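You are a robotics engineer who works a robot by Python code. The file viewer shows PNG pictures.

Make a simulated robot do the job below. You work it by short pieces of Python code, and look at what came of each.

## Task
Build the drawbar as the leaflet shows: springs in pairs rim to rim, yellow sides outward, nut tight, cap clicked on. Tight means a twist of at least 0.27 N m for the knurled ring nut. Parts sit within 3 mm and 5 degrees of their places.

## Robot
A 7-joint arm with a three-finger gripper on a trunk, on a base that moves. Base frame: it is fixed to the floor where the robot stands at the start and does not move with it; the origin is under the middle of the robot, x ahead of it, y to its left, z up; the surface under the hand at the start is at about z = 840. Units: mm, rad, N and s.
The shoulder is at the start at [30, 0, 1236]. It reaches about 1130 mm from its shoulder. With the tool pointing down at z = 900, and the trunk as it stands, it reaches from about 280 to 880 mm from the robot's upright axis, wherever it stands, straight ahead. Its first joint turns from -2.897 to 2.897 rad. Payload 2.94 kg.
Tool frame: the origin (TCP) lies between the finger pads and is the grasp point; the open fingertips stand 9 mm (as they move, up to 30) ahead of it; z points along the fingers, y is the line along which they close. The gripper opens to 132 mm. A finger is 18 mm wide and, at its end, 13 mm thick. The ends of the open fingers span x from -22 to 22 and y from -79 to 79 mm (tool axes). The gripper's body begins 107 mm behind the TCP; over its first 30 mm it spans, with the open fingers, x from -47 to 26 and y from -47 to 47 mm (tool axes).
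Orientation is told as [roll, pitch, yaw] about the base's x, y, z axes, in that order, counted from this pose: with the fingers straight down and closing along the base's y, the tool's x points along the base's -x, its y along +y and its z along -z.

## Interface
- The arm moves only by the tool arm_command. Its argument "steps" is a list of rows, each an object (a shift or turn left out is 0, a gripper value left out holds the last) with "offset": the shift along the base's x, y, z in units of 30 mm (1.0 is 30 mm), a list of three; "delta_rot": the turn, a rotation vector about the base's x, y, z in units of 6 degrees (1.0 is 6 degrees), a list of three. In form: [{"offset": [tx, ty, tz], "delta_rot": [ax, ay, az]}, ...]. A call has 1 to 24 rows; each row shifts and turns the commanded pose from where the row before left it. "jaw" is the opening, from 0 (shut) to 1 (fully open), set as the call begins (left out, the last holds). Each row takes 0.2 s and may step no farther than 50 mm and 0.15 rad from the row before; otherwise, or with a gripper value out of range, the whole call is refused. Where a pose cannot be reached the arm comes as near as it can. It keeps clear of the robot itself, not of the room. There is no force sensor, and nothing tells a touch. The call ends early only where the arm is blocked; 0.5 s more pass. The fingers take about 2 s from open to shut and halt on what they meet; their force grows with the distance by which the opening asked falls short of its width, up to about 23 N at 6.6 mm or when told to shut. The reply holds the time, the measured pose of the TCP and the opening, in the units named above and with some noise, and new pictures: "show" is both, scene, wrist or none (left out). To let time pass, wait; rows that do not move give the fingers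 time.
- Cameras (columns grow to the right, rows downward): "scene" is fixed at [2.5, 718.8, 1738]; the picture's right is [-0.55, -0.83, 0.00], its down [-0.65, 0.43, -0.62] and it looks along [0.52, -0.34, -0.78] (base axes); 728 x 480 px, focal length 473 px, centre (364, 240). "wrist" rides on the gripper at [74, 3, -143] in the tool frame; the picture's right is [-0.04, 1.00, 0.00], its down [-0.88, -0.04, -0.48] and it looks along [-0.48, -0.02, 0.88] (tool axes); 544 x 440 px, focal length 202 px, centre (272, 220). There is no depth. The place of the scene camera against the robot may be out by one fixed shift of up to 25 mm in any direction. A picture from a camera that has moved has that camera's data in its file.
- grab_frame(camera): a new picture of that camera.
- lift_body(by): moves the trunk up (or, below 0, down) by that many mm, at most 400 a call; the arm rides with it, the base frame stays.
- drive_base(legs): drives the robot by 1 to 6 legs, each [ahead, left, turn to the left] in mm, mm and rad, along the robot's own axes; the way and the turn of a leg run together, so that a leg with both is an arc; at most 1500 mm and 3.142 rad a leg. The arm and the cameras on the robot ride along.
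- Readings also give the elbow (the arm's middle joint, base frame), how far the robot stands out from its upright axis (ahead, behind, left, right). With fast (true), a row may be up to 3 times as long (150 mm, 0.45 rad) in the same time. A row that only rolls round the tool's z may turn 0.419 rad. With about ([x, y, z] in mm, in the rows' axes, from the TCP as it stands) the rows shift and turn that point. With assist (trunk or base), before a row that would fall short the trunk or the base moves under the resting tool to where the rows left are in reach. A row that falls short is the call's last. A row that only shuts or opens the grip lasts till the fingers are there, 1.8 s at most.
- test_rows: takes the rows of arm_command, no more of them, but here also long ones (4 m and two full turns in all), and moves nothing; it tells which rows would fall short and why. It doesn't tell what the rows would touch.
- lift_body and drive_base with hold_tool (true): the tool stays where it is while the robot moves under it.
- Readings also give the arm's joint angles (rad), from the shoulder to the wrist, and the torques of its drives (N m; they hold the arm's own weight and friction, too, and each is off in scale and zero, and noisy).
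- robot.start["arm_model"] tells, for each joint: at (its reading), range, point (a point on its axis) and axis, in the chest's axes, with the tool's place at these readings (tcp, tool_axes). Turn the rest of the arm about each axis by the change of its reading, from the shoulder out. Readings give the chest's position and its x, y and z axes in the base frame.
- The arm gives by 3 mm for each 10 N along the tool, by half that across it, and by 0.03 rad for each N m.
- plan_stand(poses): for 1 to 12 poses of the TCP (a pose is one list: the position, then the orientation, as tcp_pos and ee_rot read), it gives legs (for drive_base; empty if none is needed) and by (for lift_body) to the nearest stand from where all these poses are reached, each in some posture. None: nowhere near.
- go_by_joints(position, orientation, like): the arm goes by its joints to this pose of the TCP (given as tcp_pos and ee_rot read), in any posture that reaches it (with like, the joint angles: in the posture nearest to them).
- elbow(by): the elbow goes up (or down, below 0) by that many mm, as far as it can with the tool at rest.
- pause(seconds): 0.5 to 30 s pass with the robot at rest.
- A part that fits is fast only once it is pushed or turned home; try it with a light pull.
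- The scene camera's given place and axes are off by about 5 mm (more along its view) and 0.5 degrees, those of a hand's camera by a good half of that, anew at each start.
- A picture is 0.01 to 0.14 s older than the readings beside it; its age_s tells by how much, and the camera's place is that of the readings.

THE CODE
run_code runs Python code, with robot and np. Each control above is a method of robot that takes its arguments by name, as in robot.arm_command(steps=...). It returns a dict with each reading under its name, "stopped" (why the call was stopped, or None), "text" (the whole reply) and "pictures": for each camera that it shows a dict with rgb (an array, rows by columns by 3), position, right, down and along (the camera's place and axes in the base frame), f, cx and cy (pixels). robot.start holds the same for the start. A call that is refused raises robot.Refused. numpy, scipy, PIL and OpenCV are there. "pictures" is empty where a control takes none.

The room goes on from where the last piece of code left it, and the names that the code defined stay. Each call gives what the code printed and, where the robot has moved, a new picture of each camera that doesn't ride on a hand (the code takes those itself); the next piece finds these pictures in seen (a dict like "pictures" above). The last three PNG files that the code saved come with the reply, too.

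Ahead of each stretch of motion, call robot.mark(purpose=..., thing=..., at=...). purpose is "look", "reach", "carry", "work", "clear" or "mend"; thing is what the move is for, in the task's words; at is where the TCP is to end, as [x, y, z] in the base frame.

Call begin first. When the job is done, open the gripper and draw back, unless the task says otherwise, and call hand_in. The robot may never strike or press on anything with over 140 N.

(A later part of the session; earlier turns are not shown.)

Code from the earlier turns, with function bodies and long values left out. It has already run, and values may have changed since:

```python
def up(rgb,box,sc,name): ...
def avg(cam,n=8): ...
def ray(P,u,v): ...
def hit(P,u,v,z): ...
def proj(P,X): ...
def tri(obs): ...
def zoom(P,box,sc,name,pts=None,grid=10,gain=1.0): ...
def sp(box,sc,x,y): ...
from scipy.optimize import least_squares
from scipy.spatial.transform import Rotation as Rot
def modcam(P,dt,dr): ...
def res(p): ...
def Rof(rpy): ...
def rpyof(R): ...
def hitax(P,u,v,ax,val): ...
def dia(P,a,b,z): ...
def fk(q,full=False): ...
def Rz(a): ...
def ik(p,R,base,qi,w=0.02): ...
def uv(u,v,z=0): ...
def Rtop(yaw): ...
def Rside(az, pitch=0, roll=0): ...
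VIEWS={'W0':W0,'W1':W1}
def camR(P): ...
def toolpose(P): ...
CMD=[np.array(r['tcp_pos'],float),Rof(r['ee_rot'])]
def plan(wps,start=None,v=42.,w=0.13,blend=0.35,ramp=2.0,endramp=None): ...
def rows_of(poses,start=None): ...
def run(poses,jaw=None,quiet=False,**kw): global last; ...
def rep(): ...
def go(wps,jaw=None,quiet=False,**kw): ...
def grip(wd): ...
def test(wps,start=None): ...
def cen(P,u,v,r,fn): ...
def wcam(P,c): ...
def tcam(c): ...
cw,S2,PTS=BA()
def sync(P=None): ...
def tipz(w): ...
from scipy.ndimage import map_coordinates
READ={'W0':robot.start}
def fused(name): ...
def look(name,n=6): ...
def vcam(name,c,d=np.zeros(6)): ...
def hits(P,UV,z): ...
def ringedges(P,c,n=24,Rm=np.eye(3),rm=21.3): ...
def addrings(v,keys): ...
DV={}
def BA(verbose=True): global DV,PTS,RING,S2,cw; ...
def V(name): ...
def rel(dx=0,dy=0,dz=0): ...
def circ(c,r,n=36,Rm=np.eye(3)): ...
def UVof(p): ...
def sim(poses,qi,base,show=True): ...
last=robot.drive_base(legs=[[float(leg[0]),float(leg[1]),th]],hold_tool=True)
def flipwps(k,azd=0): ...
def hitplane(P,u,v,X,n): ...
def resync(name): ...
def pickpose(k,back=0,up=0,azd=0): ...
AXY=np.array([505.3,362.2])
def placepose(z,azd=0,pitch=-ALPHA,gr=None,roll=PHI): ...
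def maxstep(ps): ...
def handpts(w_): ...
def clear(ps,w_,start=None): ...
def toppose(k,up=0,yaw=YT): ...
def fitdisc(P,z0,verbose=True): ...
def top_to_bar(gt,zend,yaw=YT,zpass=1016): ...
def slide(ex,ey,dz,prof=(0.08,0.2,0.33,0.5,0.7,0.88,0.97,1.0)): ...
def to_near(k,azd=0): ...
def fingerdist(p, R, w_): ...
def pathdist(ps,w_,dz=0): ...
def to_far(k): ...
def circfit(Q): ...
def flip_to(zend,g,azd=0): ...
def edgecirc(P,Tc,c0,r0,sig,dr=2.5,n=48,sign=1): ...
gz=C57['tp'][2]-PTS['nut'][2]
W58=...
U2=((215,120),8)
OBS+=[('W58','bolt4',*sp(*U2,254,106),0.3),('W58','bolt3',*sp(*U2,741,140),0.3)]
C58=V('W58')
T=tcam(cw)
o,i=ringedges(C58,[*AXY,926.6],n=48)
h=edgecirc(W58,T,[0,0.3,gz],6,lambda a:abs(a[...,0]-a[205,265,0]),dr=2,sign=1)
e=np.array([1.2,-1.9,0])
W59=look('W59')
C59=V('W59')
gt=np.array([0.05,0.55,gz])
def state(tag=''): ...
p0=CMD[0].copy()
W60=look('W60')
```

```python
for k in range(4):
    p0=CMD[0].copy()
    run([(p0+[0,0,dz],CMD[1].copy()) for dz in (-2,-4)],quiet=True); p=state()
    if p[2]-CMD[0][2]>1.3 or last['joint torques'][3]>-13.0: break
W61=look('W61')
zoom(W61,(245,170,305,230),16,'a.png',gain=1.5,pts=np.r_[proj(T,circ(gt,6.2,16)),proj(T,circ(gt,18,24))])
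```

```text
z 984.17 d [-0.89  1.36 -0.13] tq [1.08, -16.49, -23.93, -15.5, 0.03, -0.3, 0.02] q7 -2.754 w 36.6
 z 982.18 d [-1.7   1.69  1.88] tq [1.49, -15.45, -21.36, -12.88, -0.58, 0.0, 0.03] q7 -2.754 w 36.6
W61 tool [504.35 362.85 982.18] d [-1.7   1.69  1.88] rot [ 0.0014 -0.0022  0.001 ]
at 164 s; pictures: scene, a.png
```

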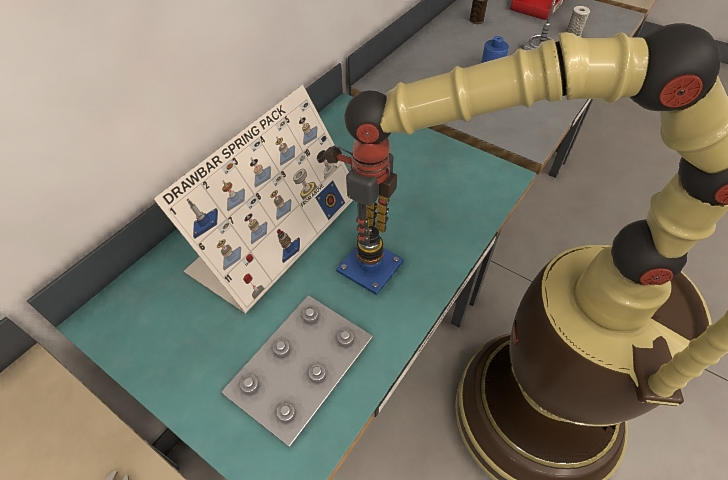

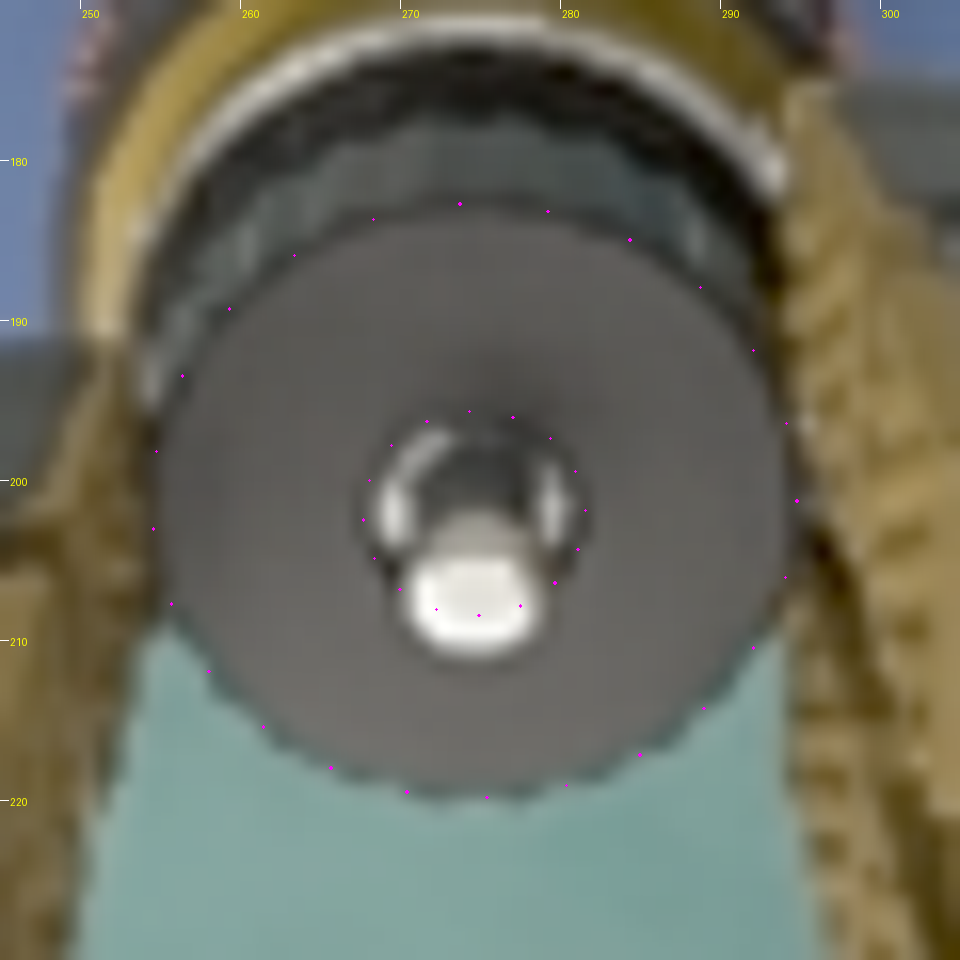

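```python
def rollposes(ang,dz,exy=(0,0),rate=0.36,ramp=1.5):
    n=int(np.ceil(abs(ang)/rate+ramp*0.8)); vel=np.array([min(1,(k+0.7)/(ramp+0.7),(n-k-0.3)/(ramp+0.7)) for k in range(n)]); s=np.cumsum(vel)/vel.sum()
    p0,R_=CMD[0].copy(),CMD[1].copy()
    return [(p0+np.r_[np.array(exy)*min(1,x*8),dz*x],R_@Rz(ang*x)) for x in s]
ps=rollposes(5.6,-1.3,(-0.9,0.9)); print(len(ps),maxstep(ps))
try:
    run(ps); state()
except robot.Refused as ex: print('refused',ex)
W62=look('W62')
zoom(W62,(245,170,305,230),16,'a.png',gain=1.5,pts=np.r_[proj(T,circ(gt,6.2,16)),proj(T,circ(gt,18,24))])
```

```text
17 (np.float64(0.5478603431293543), np.float64(0.36886227544910244))
t 168.2 tcp [503.1, 361.1, 980.4] cmd [505.1 362.1 979. ] rot err [-0.0039 -0.0016  0.002 ] w 36.6 
 q [-0.012, -0.028, 0.583, 1.395, -0.002, 1.192, 2.847] tq [0.13, -14.56, -20.83, -13.57, 0.38, -0.63, 0.05]
 z 980.38 d [-0.52 -0.23  1.38] tq [0.13, -14.56, -20.83, -13.57, 0.38, -0.63, 0.05] q7 2.847 w 36.6
W62 tool [504.63 361.82 980.38] d [-0.52 -0.23  1.38] rot [-0.0037 -0.0004  0.0025]
at 168 s; pictures: scene, a.png
```

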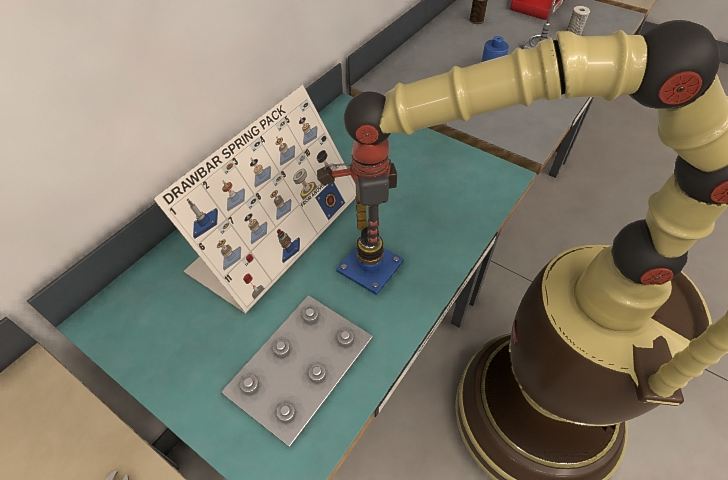

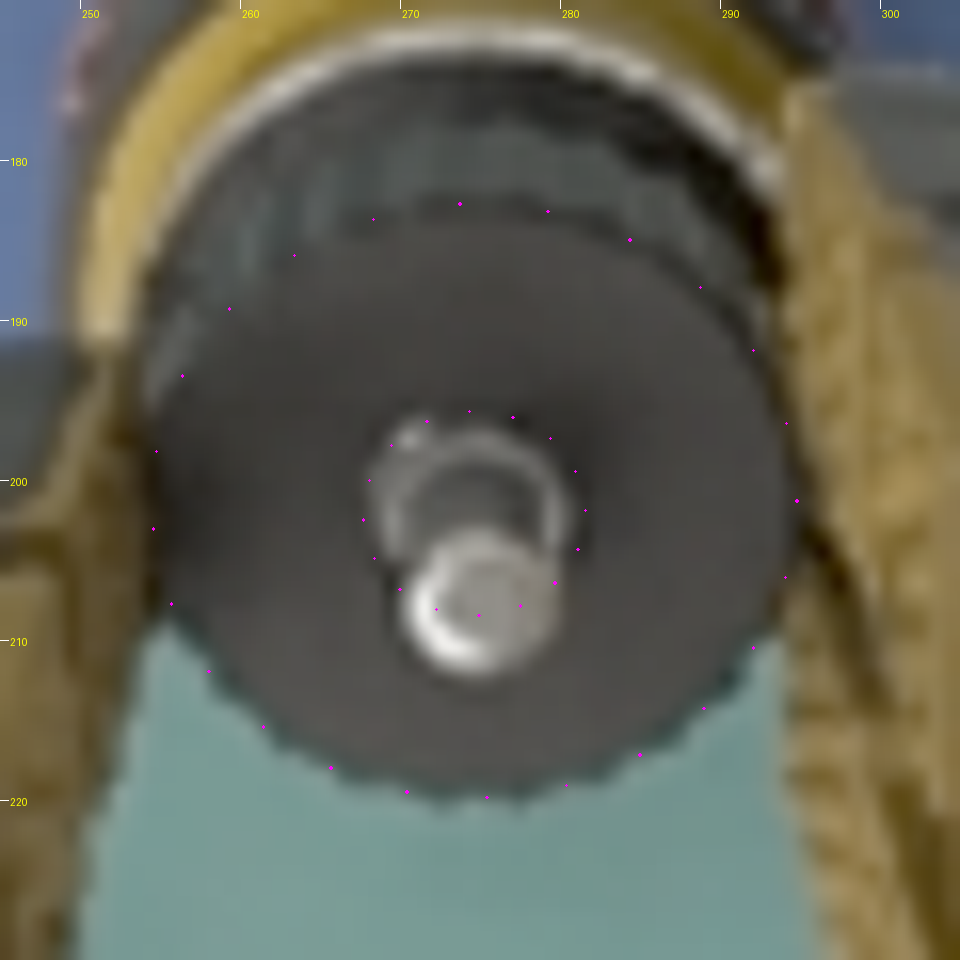

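```python
def regrip(dz=0,back=5.6):
    run([(CMD[0].copy(),CMD[1].copy())],jaw=48,quiet=True)
    run(rollposes(-back,dz,rate=0.39,ramp=1),quiet=True); state('back')
    run([(CMD[0].copy(),CMD[1].copy())],jaw=0,quiet=True); return state('grip')
def pinrow(P):
    pass
pa=regrip(dz=-0.3)
W63=look('W63'); zoom(W63,(245,170,305,230),12,'b.png',gain=1.5,pts=np.r_[proj(T,circ(gt,6.2,16)),proj(T,circ(gt,18,24))])
if 35<last['gripper_width']<38.5:
    run(rollposes(5.6,-1.7),quiet=True); pb=state('turned')
    W64=look('W64'); zoom(W64,(245,170,305,230),12,'a.png',gain=1.5,pts=np.r_[proj(T,circ(gt,6.2,16)),proj(T,circ(gt,18,24))])
```

```text
back z 979.50 d [-0.71  0.46  0.8 ] tq [0.6, -15.32, -24.9, -13.75, 0.2, -0.3, 0.05] q7 -2.756 w 48.1
grip z 979.91 d [-0.49  0.09  1.21] tq [-0.65, -16.46, -23.38, -16.65, 0.41, -0.56, -0.03] q7 -2.754 w 37.1
W63 tool [504.66 362.14 979.91] d [-0.49  0.09  1.21] rot [-0.0049  0.003   0.0005]
turned z 977.09 d [-0.46  0.15  0.09] tq [-2.08, -16.91, -21.57, -14.83, 0.95, -0.24, -0.08] q7 2.852 w 36.8
W64 tool [504.69 362.2  977.09] d [-0.46  0.15  0.09] rot [-0.0057 -0.0005  0.0009]
at 178 s; pictures: scene, b.png, a.png
```

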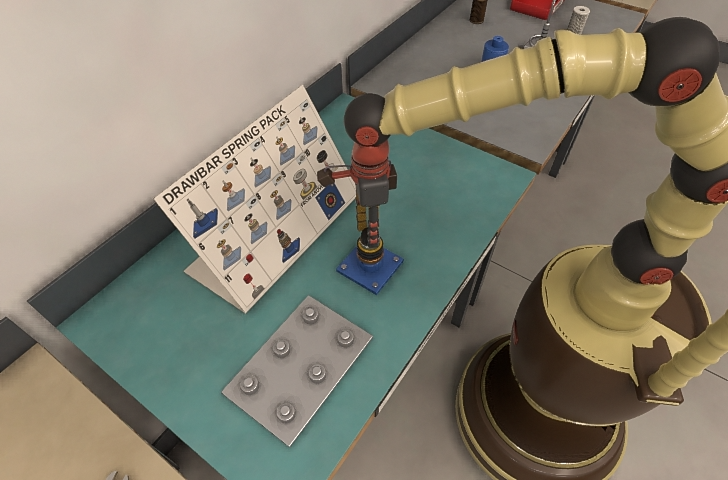

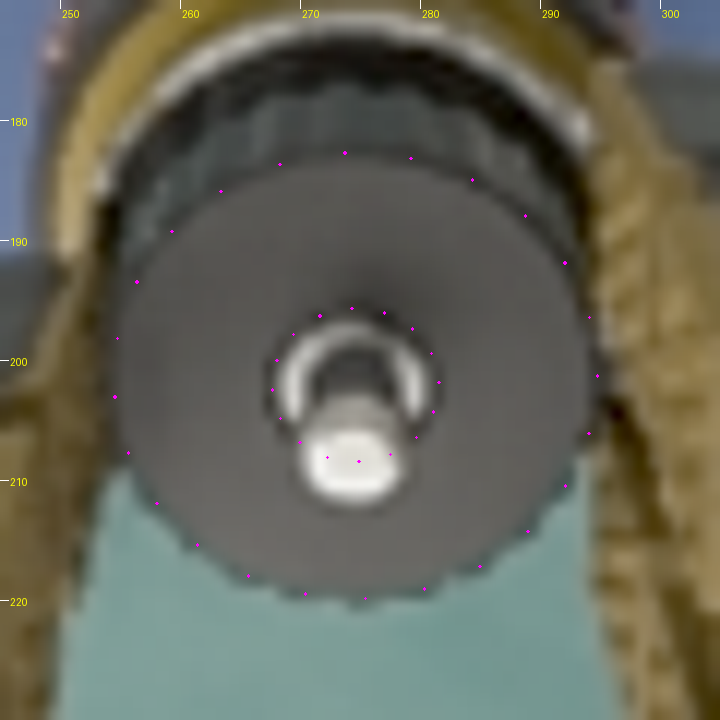

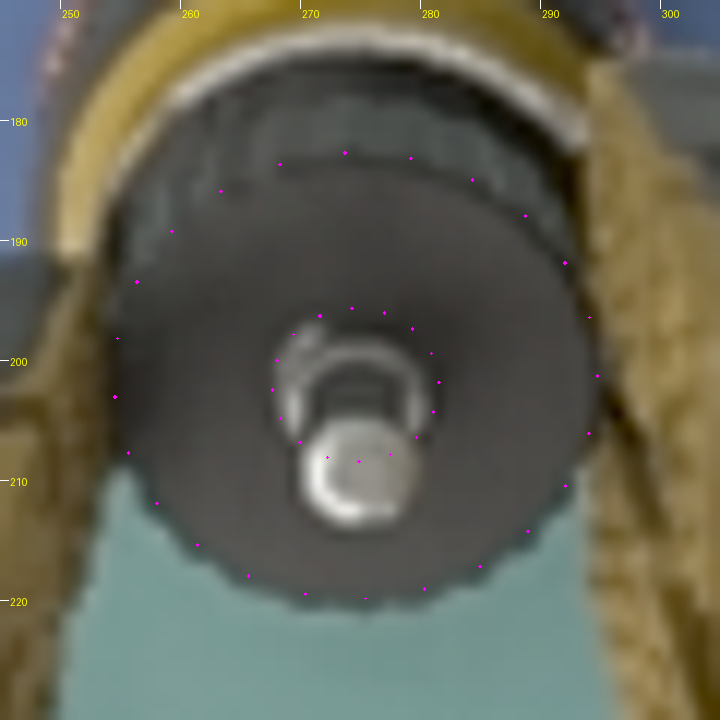

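```python
pa=regrip(dz=0.3)
W65=look('W65'); zoom(W65,(245,170,305,230),12,'b.png',gain=1.5,pts=np.r_[proj(T,circ(gt,6.2,16)),proj(T,circ(gt,18,24))])
tot=0
for ang in (1.8,0.8,0.6,0.6,0.6,0.6,0.6):
    run(rollposes(ang,-ang*2.8/6.283,rate=0.3,ramp=1),quiet=True); tot+=ang; state('%.1f'%tot)
    if abs(last['joint torques'][6])>0.19: break
W66=look('W66'); zoom(W66,(245,170,305,230),12,'a.png',gain=1.5,pts=np.r_[proj(T,circ(gt,6.2,16)),proj(T,circ(gt,18,24))])
```

```text
back z 977.19 d [-1.23  1.17 -0.11] tq [0.27, -15.95, -24.58, -13.62, 0.06, -0.35, 0.03] q7 -2.752 w 48.5
grip z 978.30 d [-0.49 -0.41  1.  ] tq [-1.02, -15.77, -21.73, -15.1, 0.55, -0.76, -0.05] q7 -2.756 w 36.6
W65 tool [504.65 361.65 978.3 ] d [-0.49 -0.41  1.  ] rot [-0.0068  0.0005  0.0074]
1.8 z 977.38 d [0.46 0.74 0.89] tq [-0.2, -16.6, -21.0, -12.42, 0.6, 0.06, 0.08] q7 -0.953 w 36.6
2.6 z 977.58 d [0.5  0.59 1.44] tq [-0.37, -16.37, -20.81, -12.06, 0.72, 0.62, -0.14] q7 -0.154 w 36.6
3.2 z 977.83 d [0.8  0.48 1.95] tq [-1.74, -15.85, -21.75, -13.19, 1.1, 0.16, -0.15] q7 0.452 w 36.6
3.8 z 977.32 d [ 0.79 -0.13  1.71] tq [-1.84, -16.03, -21.01, -13.94, 1.35, -0.59, 0.03] q7 1.052 w 36.6
4.4 z 977.17 d [ 1.35 -0.21  1.83] tq [-2.54, -16.13, -20.52, -14.16, 1.67, -0.59, 0.07] q7 1.651 w 36.6
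5.0 z 976.69 d [-0.09 -1.01  1.61] tq [-1.88, -14.87, -22.57, -12.71, 1.02, -0.2, 0.05] q7 2.248 w 36.6
5.6 z 976.24 d [ 0.43 -1.25  1.43] tq [-2.21, -15.1, -21.31, -14.34, 1.14, -1.15, 0.01] q7 2.848 w 36.6
W66 tool [505.58 360.8  976.24] d [ 0.43 -1.25  1.43] rot [-0.0052  0.0002  0.002 ]
at 191 s; pictures: scene, b.png, a.png
```

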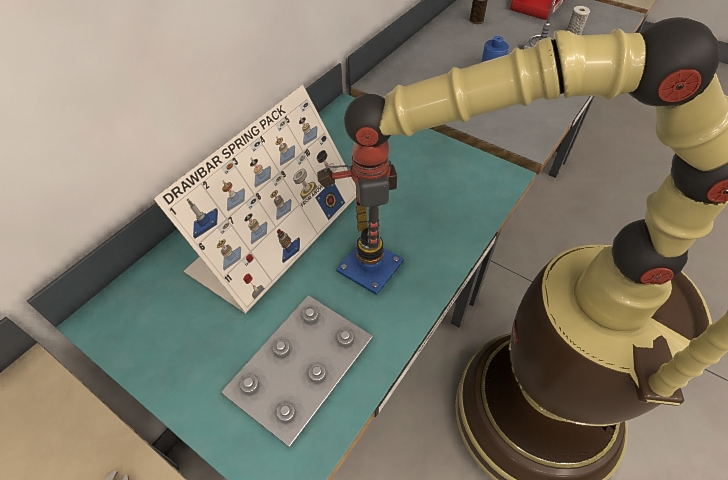

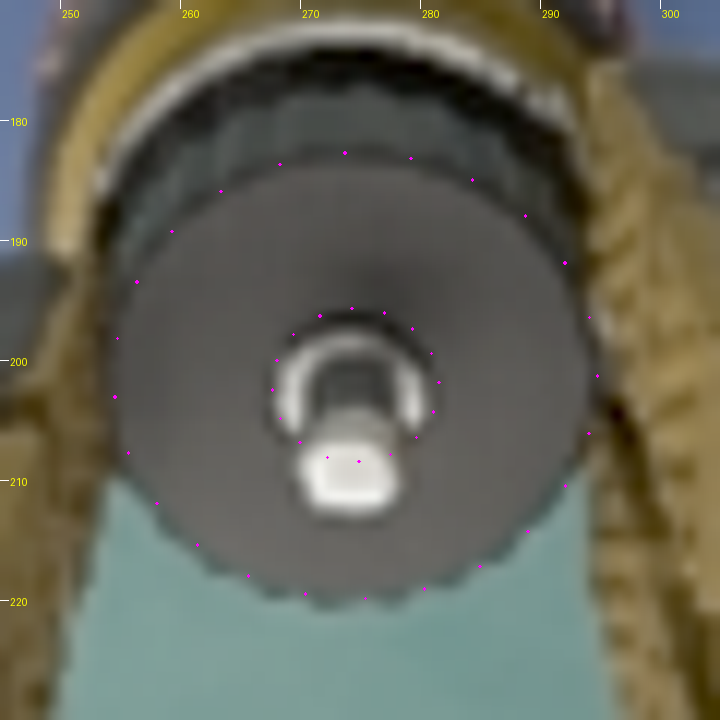

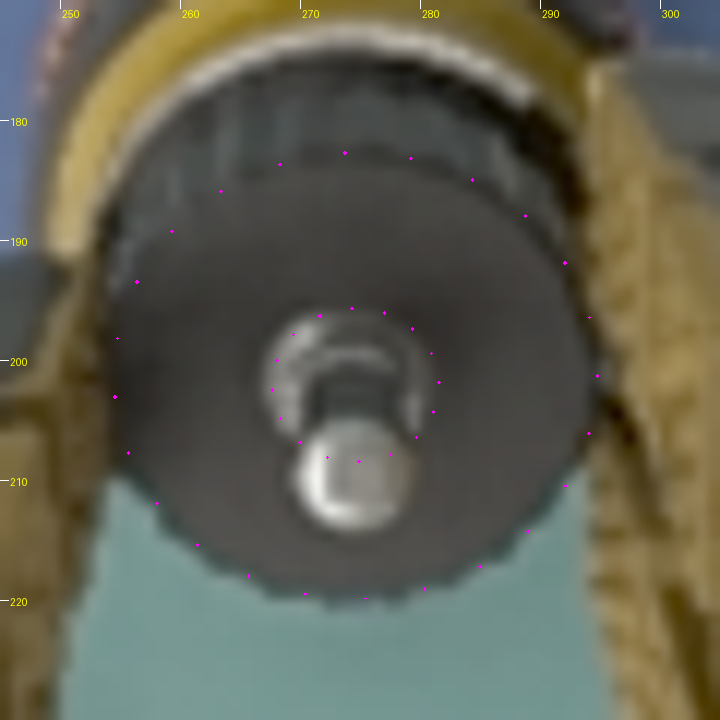

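```python
run([(CMD[0].copy(),CMD[1].copy())],jaw=48,quiet=True)
run(rollposes(-5.6,0.3,(0.7,-1.1),rate=0.39,ramp=1),quiet=True); state('back')
run([(CMD[0].copy(),CMD[1].copy())],jaw=0,quiet=True); state('grip')
W67=look('W67'); zoom(W67,(245,170,305,230),12,'b.png',gain=1.5,pts=np.r_[proj(T,circ(gt,6.2,16)),proj(T,circ(gt,18,24))])
tot=0
for ang in (1.4,0.9,0.9,0.8,0.8,0.8):
    run(rollposes(ang,-ang*1.8/6.283,rate=0.3,ramp=1),quiet=True); tot+=ang; state('%.1f'%tot)
    if abs(last['joint torques'][6])>0.21: break
W68=look('W68'); zoom(W68,(245,170,305,230),12,'a.png',gain=1.5,pts=np.r_[proj(T,circ(gt,6.2,16)),proj(T,circ(gt,18,24))])
```

```text
back z 974.51 d [-1.61  1.35 -0.6 ] tq [0.36, -17.79, -21.91, -14.74, 0.03, -0.29, 0.05] q7 -2.758 w 48.2
grip z 974.64 d [-1.81  1.47 -0.46] tq [0.73, -16.53, -22.95, -15.26, -0.07, -0.26, -0.07] q7 -2.756 w 37.0
W67 tool [504.04 362.43 974.64] d [-1.81  1.47 -0.46] rot [-0.0042  0.001   0.0055]
1.4 z 974.83 d [-0.31  1.52  0.12] tq [0.51, -16.45, -21.36, -12.9, 0.01, 0.17, 0.0] q7 -1.361 w 37.0
2.3 z 974.58 d [0.24 1.1  0.14] tq [-0.1, -16.82, -21.41, -13.08, 0.63, -0.01, -0.03] q7 -0.461 w 37.0
3.2 z 974.16 d [ 0.19  1.18 -0.03] tq [-0.15, -15.42, -23.26, -12.03, 0.49, 0.28, -0.01] q7 0.438 w 37.0
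4.0 z 973.61 d [-0.43  1.05 -0.34] tq [-1.08, -15.97, -21.89, -14.58, 1.11, -0.2, 0.04] q7 1.244 w 37.0
4.8 z 973.22 d [-0.96  0.62 -0.51] tq [-0.34, -16.7, -22.0, -14.51, 0.57, -0.56, 0.02] q7 2.046 w 37.0
5.6 z 973.16 d [-0.61  0.93 -0.34] tq [0.53, -16.84, -23.45, -16.37, 0.2, -1.03, 0.0] q7 2.843 w 37.0
W68 tool [505.24 361.88 973.16] d [-0.61  0.93 -0.34] rot [-0.0036 -0.0008  0.0057]
at 205 s; pictures: scene, b.png, a.png
```

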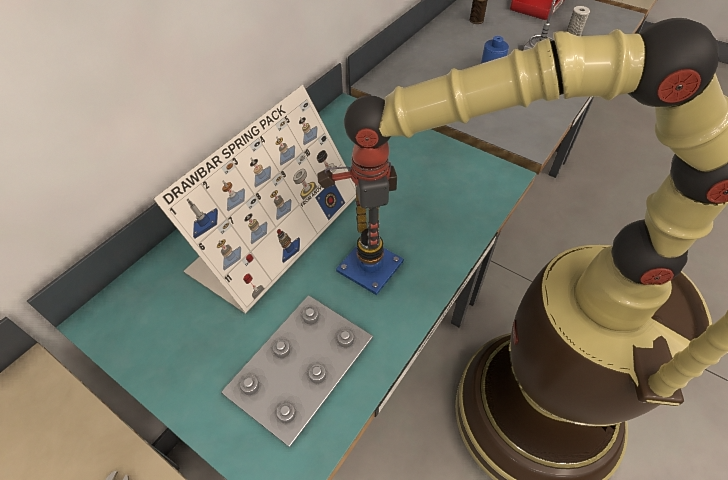

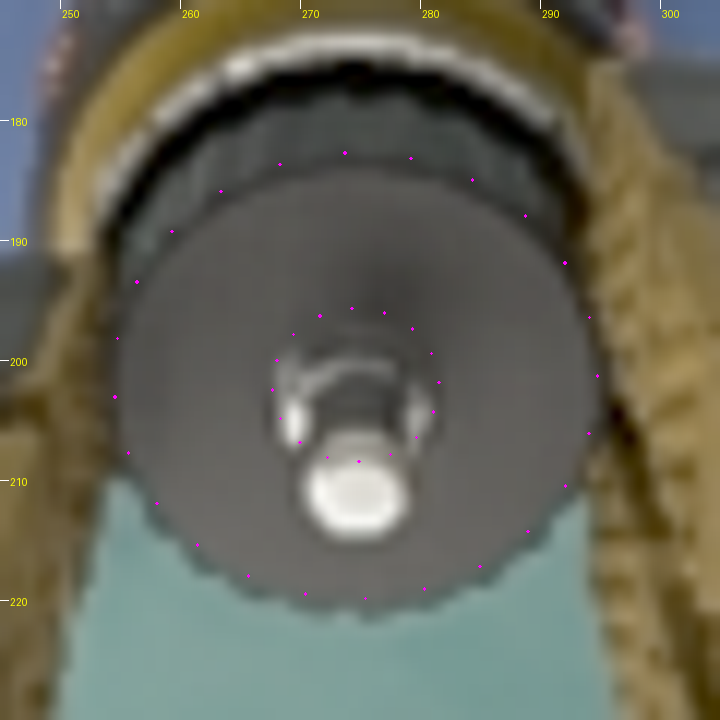

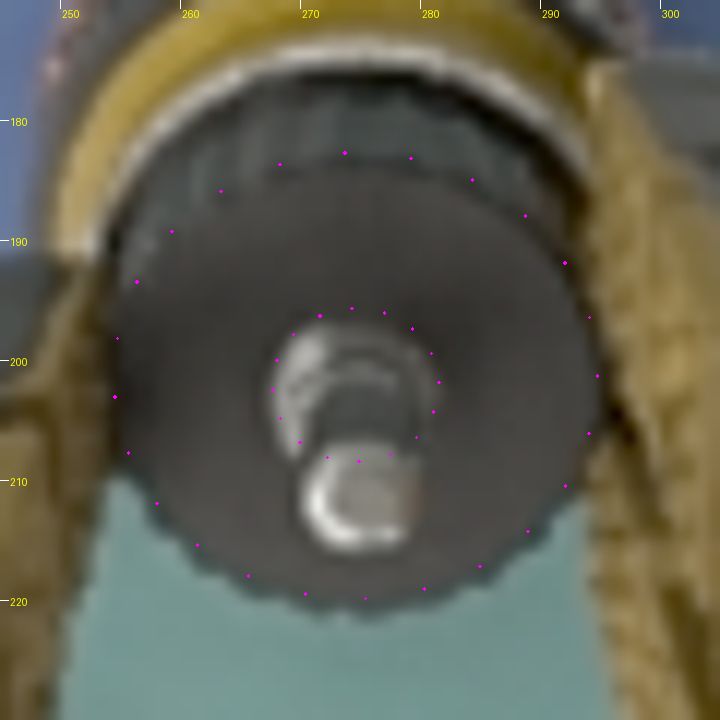

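```python
pa=regrip(dz=1.5)
W69=look('W69'); zoom(W69,(245,170,305,230),12,'b.png',gain=1.5,pts=np.r_[proj(T,circ(gt,6.2,16)),proj(T,circ(gt,18,24))])
tot=0
for ang in (0.8,0.8,0.8,0.8,0.8,0.8,0.8):
    run(rollposes(ang,-ang*1.75/6.283,rate=0.3,ramp=1),quiet=True); tot+=ang; state('%.1f'%tot)
    if abs(last['joint torques'][6])>0.21: break
W70=look('W70'); zoom(W70,(245,170,305,230),12,'a.png',gain=1.5,pts=np.r_[proj(T,circ(gt,6.2,16)),proj(T,circ(gt,18,24))])
```

```text
back z 974.48 d [-0.41  1.04 -0.52] tq [0.25, -16.59, -21.44, -15.1, 0.15, -0.38, 0.02] q7 -2.761 w 48.0
grip z 974.71 d [-0.5   1.5  -0.29] tq [0.66, -16.69, -21.07, -13.17, -0.18, 0.26, 0.05] q7 -2.759 w 36.7
W69 tool [505.34 362.45 974.71] d [-0.5   1.5  -0.29] rot [-0.0016 -0.0038  0.0074]
0.8 z 974.85 d [-0.22  1.27  0.07] tq [0.53, -17.03, -21.64, -13.07, 0.31, 0.54, 0.1] q7 -1.967 w 36.7
1.6 z 974.51 d [ 0.73  0.92 -0.05] tq [-0.26, -16.71, -21.62, -13.25, 0.47, 0.66, -0.06] q7 -1.161 w 36.7
2.4 z 974.07 d [-0.24  1.33 -0.26] tq [-0.07, -17.29, -21.27, -12.42, 0.57, 0.57, -0.06] q7 -0.363 w 36.7
3.2 z 974.23 d [-0.88  1.24  0.12] tq [-0.55, -17.25, -22.39, -14.47, 0.6, -0.18, -0.09] q7 0.438 w 36.7
4.0 z 973.92 d [-1.12  2.43  0.03] tq [0.03, -17.17, -23.29, -15.8, 0.48, -0.63, 0.21] q7 1.234 w 36.7
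4.8 z 974.19 d [-0.83  0.93  0.53] tq [-0.47, -16.33, -21.85, -13.77, 0.53, -0.37, 0.28] q7 2.037 w 36.7
W70 tool [505.02 361.88 974.19] d [-0.83  0.93  0.53] rot [-0.0033 -0.0004  0.0119]
at 217 s; pictures: scene, b.png, a.png
```

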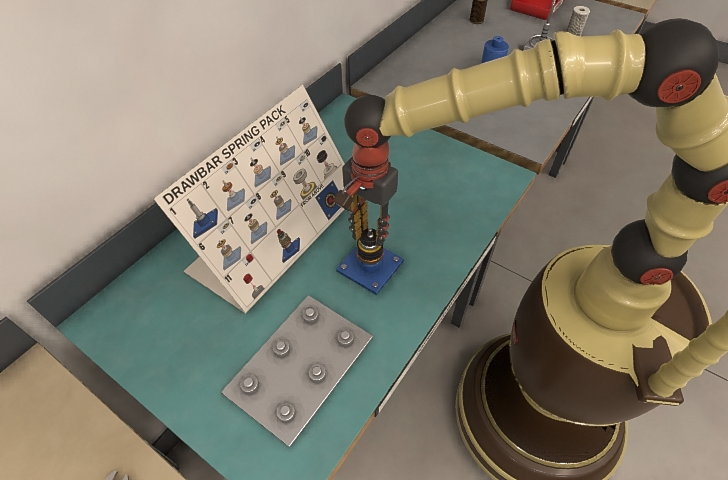

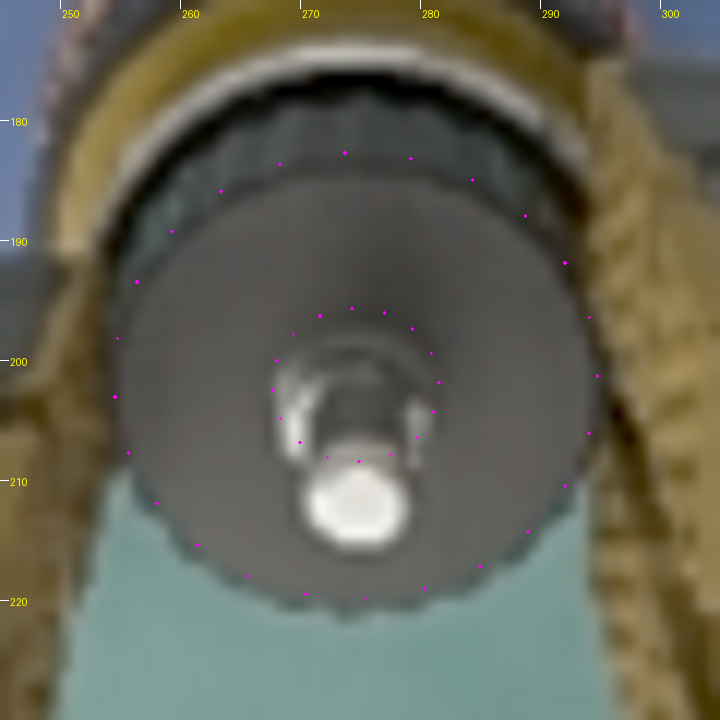

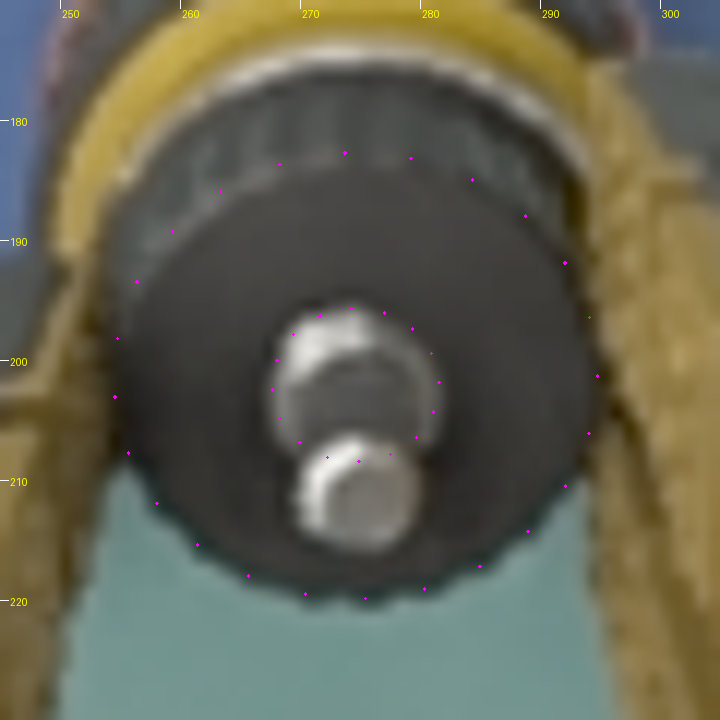

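```python
def knurl(P,zt=21.3):
    img=P['rgb'].astype(float)[...,1]; A_=np.radians(np.arange(130,230,0.5)); rs=np.arange(15,22,0.05); rr=[]
    for a in A_:
        q=proj(T,np.array([0,0.5,zt])+np.outer(rs,[np.cos(a),np.sin(a),0])); y=map_coordinates(img,[q[:,1]-0.5,q[:,0]-0.5],order=3)
        h=(y[:10].mean()+y[-10:].mean())/2; k=np.argmax(y>h); rr.append(rs[k-1]+0.05*(h-y[k-1])/(y[k]-y[k-1]+1e-9))
    rr=np.array(rr); B_=np.c_[np.ones_like(A_),np.cos(A_),np.sin(A_)]; rr=rr-B_@np.linalg.lstsq(B_,rr,rcond=None)[0]
    return A_,rr
A_,rr=knurl(W69)
print([(n,round(abs((rr*np.exp(1j*n*A_)).mean()),3)) for n in range(18,40,2)])
def phase(P,n):
    A_,rr=knurl(P); c=(rr*np.exp(1j*n*A_)).mean(); return round(np.degrees(np.angle(c))/n,2),round(abs(c),3)
for n in (24,28,30,32):
    print(n,[(k,phase(VIEWS[k],n)) for k in ('W61','W62','W63','W64','W65','W66','W67','W68','W69','W70')])
```

```text
[(18, np.float64(0.01)), (20, np.float64(0.021)), (22, np.float64(0.061)), (24, np.float64(0.138)), (26, np.float64(0.111)), (28, np.float64(0.021)), (30, np.float64(0.014)), (32, np.float64(0.02)), (34, np.float64(0.02)), (36, np.float64(0.03)), (38, np.float64(0.028))]
24 [('W61', (np.float64(-5.82), np.float64(0.117))), ('W62', (np.float64(-5.93), np.float64(0.121))), ('W63', (np.float64(0.88), np.float64(0.147))), ('W64', (np.float64(1.01), np.float64(0.132))), ('W65', (np.float64(-6.83), np.float64(0.174))), ('W66', (np.float64(7.41), np.float64(0.129))), ('W67', (np.float64(-1.94), np.float64(0.159))), ('W68', (np.float64(-2.08), np.float64(0.148))), ('W69', (np.float64(3.83), np.float64(0.138))), ('W70', (np.float64(-1.89), np.float64(0.132)))]
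28 [('W61', (np.float64(2.31), np.float64(0.048))), ('W62', (np.float64(2.32), np.float64(0.051))), ('W63', (np.float64(-5.22), np.float64(0.032))), ('W64', (np.float64(-3.87), np.float64(0.031))), ('W65', (np.float64(0.96), np.float64(0.031))), ('W66', (np.float64(1.83), np.float64(0.022))), ('W67', (np.float64(-0.52), np.float64(0.008))), ('W68', (np.float64(2.25), np.float64(0.008))), ('W69', (np.float64(4.06), np.float64(0.021))), ('W70', (np.float64(5.84), np.float64(0.011)))]
30 [('W61', (np.float64(1.71), np.float64(0.016))), ('W62', (np.float64(1.34), np.float64(0.02))), ('W63', (np.float64(-5.28), np.float64(0.017))), ('W64', (np.float64(-4.73), np.float64(0.016))), ('W65', (np.float64(0.79), np.float64(0.029))), ('W66', (np.float64(0.41), np.float64(0.013))), ('W67', (np.float64(5.23), np.float64(0.03))), ('W68', (np.float64(4.3), np.float64(0.032))), ('W69', (np.float64(-4.6), np.float64(0.014))), ('W70', (np.float64(2.7), np.float64(0.008)))]
32 [('W61', (np.float64(-3.55), np.float64(0.008))), ('W62', (np.float64(-3.05), np.float64(0.022))), ('W63', (np.float64(2.04), np.float64(0.005))), ('W64', (np.float64(1.37), np.float64(0.037))), ('W65', (np.float64(5.07), np.float64(0.007))), ('W66', (np.float64(5.35), np.float64(0.015))), ('W67', (np.float64(-2.12), np.float64(0.028))), ('W68', (np.float64(-0.76), np.float64(0.017))), ('W69', (np.float64(2.99), np.float64(0.02))), ('W70', (np.float64(-0.68), np.float64(0.031)))]
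at 217 s; pictures: none, as the robot has not moved
```

```python
for k in range(4):
    rr_=robot.pause(seconds=0.5); print(rr_['time_s'],rr_['joint torques'][6],rr_['joint angles'][6],rr_['ee_rot'][2],rr_['gripper_width'])
last=rr_
W71=look('W71'); print(phase(W71,24))
free=[READ[k]['joint torques'][6] for k in READ if k not in('W70','W71') and abs(Rof(READ[k]['ee_rot'])[2,2]+1)<0.01]
print(np.mean(free),np.std(free),len(free))
```

```text
217.9 0.17 2.037 -1.169 36.7
218.4 0.12 2.039 -1.171 36.7
218.9 0.07 2.039 -1.171 36.7
219.4 0.35 2.04 -1.171 36.7
W71 tool [505.01 361.91 974.16] d [-0.84  0.96  0.5 ] rot [-0.0036 -0.0006  0.0097]
(np.float64(-2.11), np.float64(0.141))
0.01142857142857143 0.052216191092848765 49
at 219 s; pictures: scene
```

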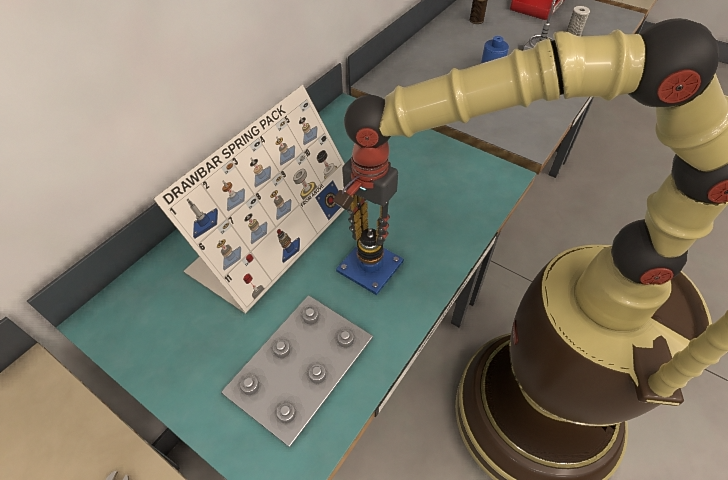

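```python
ph=phase(W71,24)[0]; qc=last['joint angles'][6]
for k in range(3):
    run([(CMD[0].copy(),CMD[1]@Rz(0.1))],quiet=True)
    P=avg('wrist',4); p2=phase(P,24)[0]; sl=(ph-p2+4)%15-4; ph=p2
    p,R=toolpose(P)
    print('tq',last['joint torques'][6],'q7',last['joint angles'][6],'yaw lag',Rot.from_matrix(R@CMD[1].T).as_rotvec()[2].round(4),'slip deg',round(sl,2),'of 5.73','w',last['gripper_width'],'t',last['time_s'])
```

```text
tq 0.3 q7 2.133 yaw lag 0.0173 slip deg 5.06 of 5.73 w 36.7 t 220.0
tq 0.12 q7 2.238 yaw lag 0.0125 slip deg 6.01 of 5.73 w 36.7 t 220.6
tq 0.21 q7 2.33 yaw lag 0.0195 slip deg 4.69 of 5.73 w 36.4 t 221.1
at 221 s; pictures: scene
```

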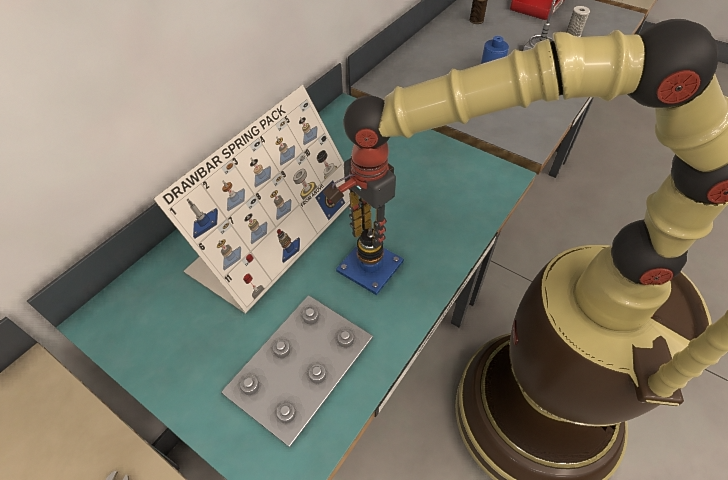

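```python
def pinshift(Pa,Pb,box=(262,192,288,222)):
    a=Pa['rgb'].astype(np.float32).mean(2); b=Pb['rgb'].astype(np.float32).mean(2)
    yy,xx=np.mgrid[box[1]:box[3],box[0]:box[2]]
    f=least_squares(lambda s:(map_coordinates(b,[yy+s[1],xx+s[0]],order=3)*s[2]+s[3]-a[yy,xx]).ravel(),[0,0,1,0]); return f.x[:2].round(2)
Pa=avg('wrist',6); p_0=state('before')
for dz in (3.2,3.3):
    run([(rel(0,0,dz),CMD[1].copy())],quiet=True); p=state('pull'); print('  pin shift px',pinshift(Pa,avg('wrist',6)))
```

```text
before z 974.42 d [-0.47  2.64  0.76] tq [1.64, -16.37, -21.0, -12.69, -0.22, 0.22, 0.21] q7 2.33 w 36.4
pull z 974.40 d [-0.4   2.67 -2.47] tq [1.1, -18.91, -24.12, -15.33, -0.2, 0.4, 0.37] q7 2.334 w 36.5
  pin shift px [-0.02  0.2 ]
pull z 974.56 d [-0.81  2.57 -5.6 ] tq [2.51, -21.76, -27.14, -17.21, -0.68, 0.58, 0.18] q7 2.334 w 36.5
  pin shift px [-0.02  0.08]
at 222 s; pictures: scene
```

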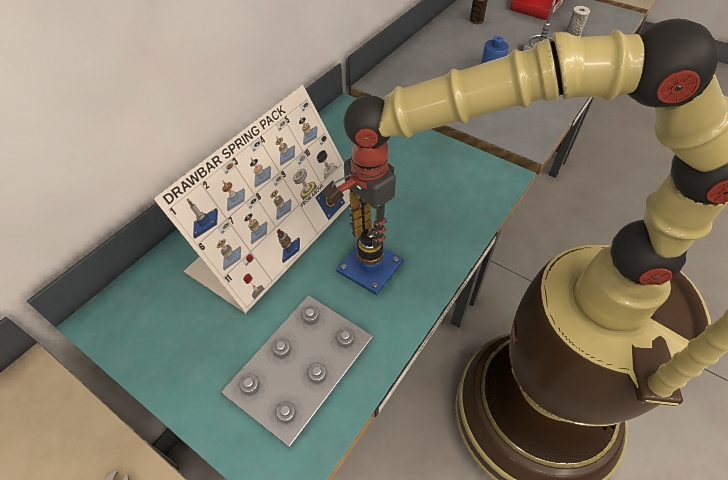

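```python
for dz in (3.5,3.5):
    run([(rel(0,0,dz),CMD[1].copy())],quiet=True); p=state('pull'); s_=pinshift(Pa,avg('wrist',6)); print('  pin shift px',s_)
    if s_[1]<-0.5: break
```

```text
pull z 974.21 d [-0.17  1.67 -9.45] tq [0.46, -24.35, -29.18, -19.98, -0.31, 0.95, 0.11] q7 2.334 w 36.5
  pin shift px [-0.03  0.01]
pull z 980.36 d [-1.18  1.02 -6.8 ] tq [1.33, -22.22, -27.84, -19.15, -0.53, 0.83, 0.06] q7 2.337 w 36.5
  pin shift px [0.03 8.26]
at 223 s; pictures: scene
```

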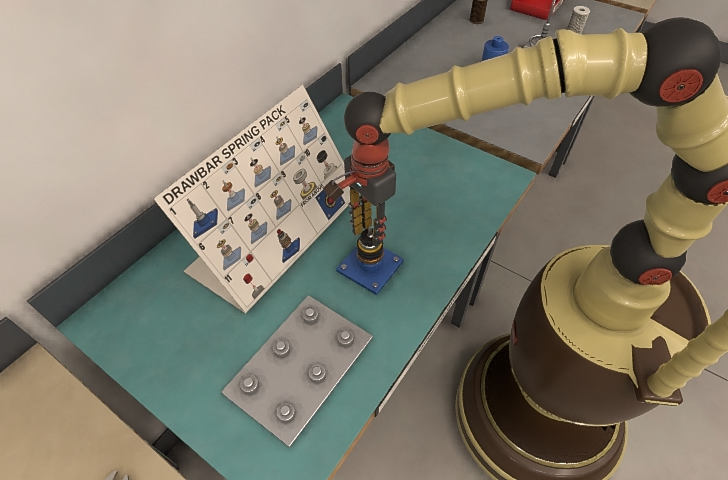

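```python
CMD[0]=CMD[0]-[0,0,7.0]   # ease the pull before opening
last=robot.arm_command(steps=[{'offset':[0,0,-3.5/30]},{'offset':[0,0,-3.5/30]}])
run([(CMD[0].copy(),CMD[1].copy())],jaw=46,quiet=True); p=state('open')
dzz=973.6-p[2]
run([(rel(-0.2,0.2,dzz*s),CMD[1].copy()) for s in (0.4,0.85,1)],quiet=True); state('down'); qfree=last['joint angles'][6]
run([(CMD[0].copy(),CMD[1].copy())],jaw=0,quiet=True); state('grip')
Pb=avg('wrist',6); ph0=phase(Pb,24)[0]; q70=last['joint angles'][6]; TQ=[]
for k in range(12):
    run([(CMD[0].copy(),CMD[1]@Rz(0.012))],quiet=True); TQ.append(last['joint torques'][6])
    print(k,'tq',TQ[-1],'lag',round(qfree+0.012*(k+1)-last['joint angles'][6],4),'t',last['time_s'])
Pc=avg('wrist',6); print('mean',np.mean(TQ[2:]),'hand turned',np.degrees(last['joint angles'][6]-q70),'slip',(ph0-phase(Pc,24)[0]+4)%15-4)
```

```text
open z 980.22 d [-0.95  1.24  0.06] tq [0.2, -16.39, -22.44, -14.93, 0.09, -0.26, 0.07] q7 2.339 w 46.1
down z 974.81 d [-0.41  1.01  1.27] tq [0.39, -16.91, -22.22, -15.01, 0.09, -0.45, -0.03] q7 2.339 w 46.1
grip z 973.74 d [-0.73  1.47  0.2 ] tq [0.36, -17.07, -22.75, -15.6, 0.08, -0.29, -0.06] q7 2.342 w 36.5
0 tq 0.11 lag 0.005 t 226.7
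1 tq 0.14 lag 0.007 t 227.1
2 tq 0.25 lag 0.008 t 227.5
3 tq 0.23 lag 0.012 t 227.8
4 tq 0.29 lag 0.01 t 228.3
5 tq 0.39 lag 0.016 t 228.7
6 tq 0.43 lag 0.014 t 229.1
7 tq 0.49 lag 0.019 t 229.5
8 tq 0.37 lag 0.014 t 229.9
9 tq 0.37 lag 0.014 t 230.3
10 tq 0.38 lag 0.01 t 230.7
11 tq 0.4 lag 0.017 t 231.1
mean 0.36 hand turned 7.104676659622214 slip 6.23
at 231 s; pictures: scene
```

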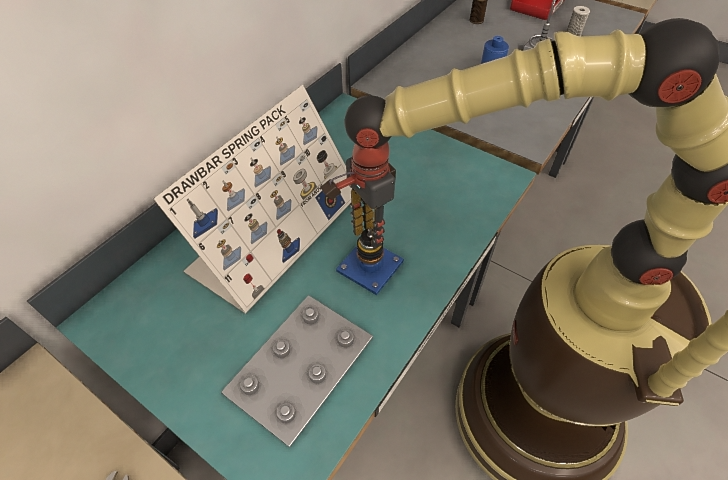

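```python
robot.mark(purpose='clear',thing='knurled ring nut',at=[505,362,1025])
grip(48); STACK=954
W72=look('W72'); zoom(W72,(235,155,315,235),10,'b.png',gain=1.4)
cp=PTS['cap']; YC=-0.7
ps=plan([(rel(0,0,58),None),(np.array([570,300,1030.]),Rtop(-1.45)),(np.array([cp[0]-30,cp[1]+25,950.]),Rtop(YC-0.05)),(np.array([cp[0],cp[1],905.]),Rtop(YC))],v=42,ramp=2,endramp=3)
pd_=pathdist(ps[:8],44); print(len(ps),maxstep(ps),pd_); clear(ps[1:],44,start=list(ps[0]))
t=robot.test_rows(steps=rows_of(ps))['text']; print(t)
if t.startswith('every') and pd_.min()>10:
    robot.mark(purpose='reach',thing='cap',at=[float(cp[0]),float(cp[1]),876])
    run(ps,jaw=42); W73=look('W73'); C73=V('W73')
    zoom(W73,(235,160,315,230),12,'a.png',gain=1.2,pts=np.r_[proj(C73,circ(PTS['cap'],11,16))])
```

```text
t 232.0 tcp [504.3, 362.6, 974.2] cmd [505.6 361.2 973.5] rot err [-0.0021 -0.0019  0.01  ] w 48.4 
 q [-0.014, -0.012, 0.552, 1.431, -0.003, 1.164, 2.485] tq [-0.49, -16.97, -22.02, -15.28, 0.06, -0.26, 0.07]
W72 tool [504.24 362.44 974.27] d [-1.41  1.29  0.73] rot [-0.0015 -0.0029  0.0099]
17 (np.float64(41.65265005232019), np.float64(0.08063417618844113)) [ 15.6  19.2  28.1  45.6  79.6 118.  157.9]
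{'table': (34.2, 15), 'bar': (13.3, 0), 'pegs': (165.9, 0), 'leaf': (71.1, 7)}
every row is in reach
t 236.5 tcp [893.4, 32.4, 906.0] cmd [893.3  32.1 905. ] rot err [-0.0009  0.0021  0.005 ] w 41.8 
 q [0.737, 0.604, 0.356, 0.89, -0.003, 1.29, 0.817] tq [0.36, -29.27, -25.49, -14.93, 0.11, -0.33, 0.11]
W73 tool [893.12  32.14 906.02] d [-0.19  0.09  1.02] rot [-0.0029  0.002   0.0054]
at 237 s; pictures: scene, b.png, a.png
```

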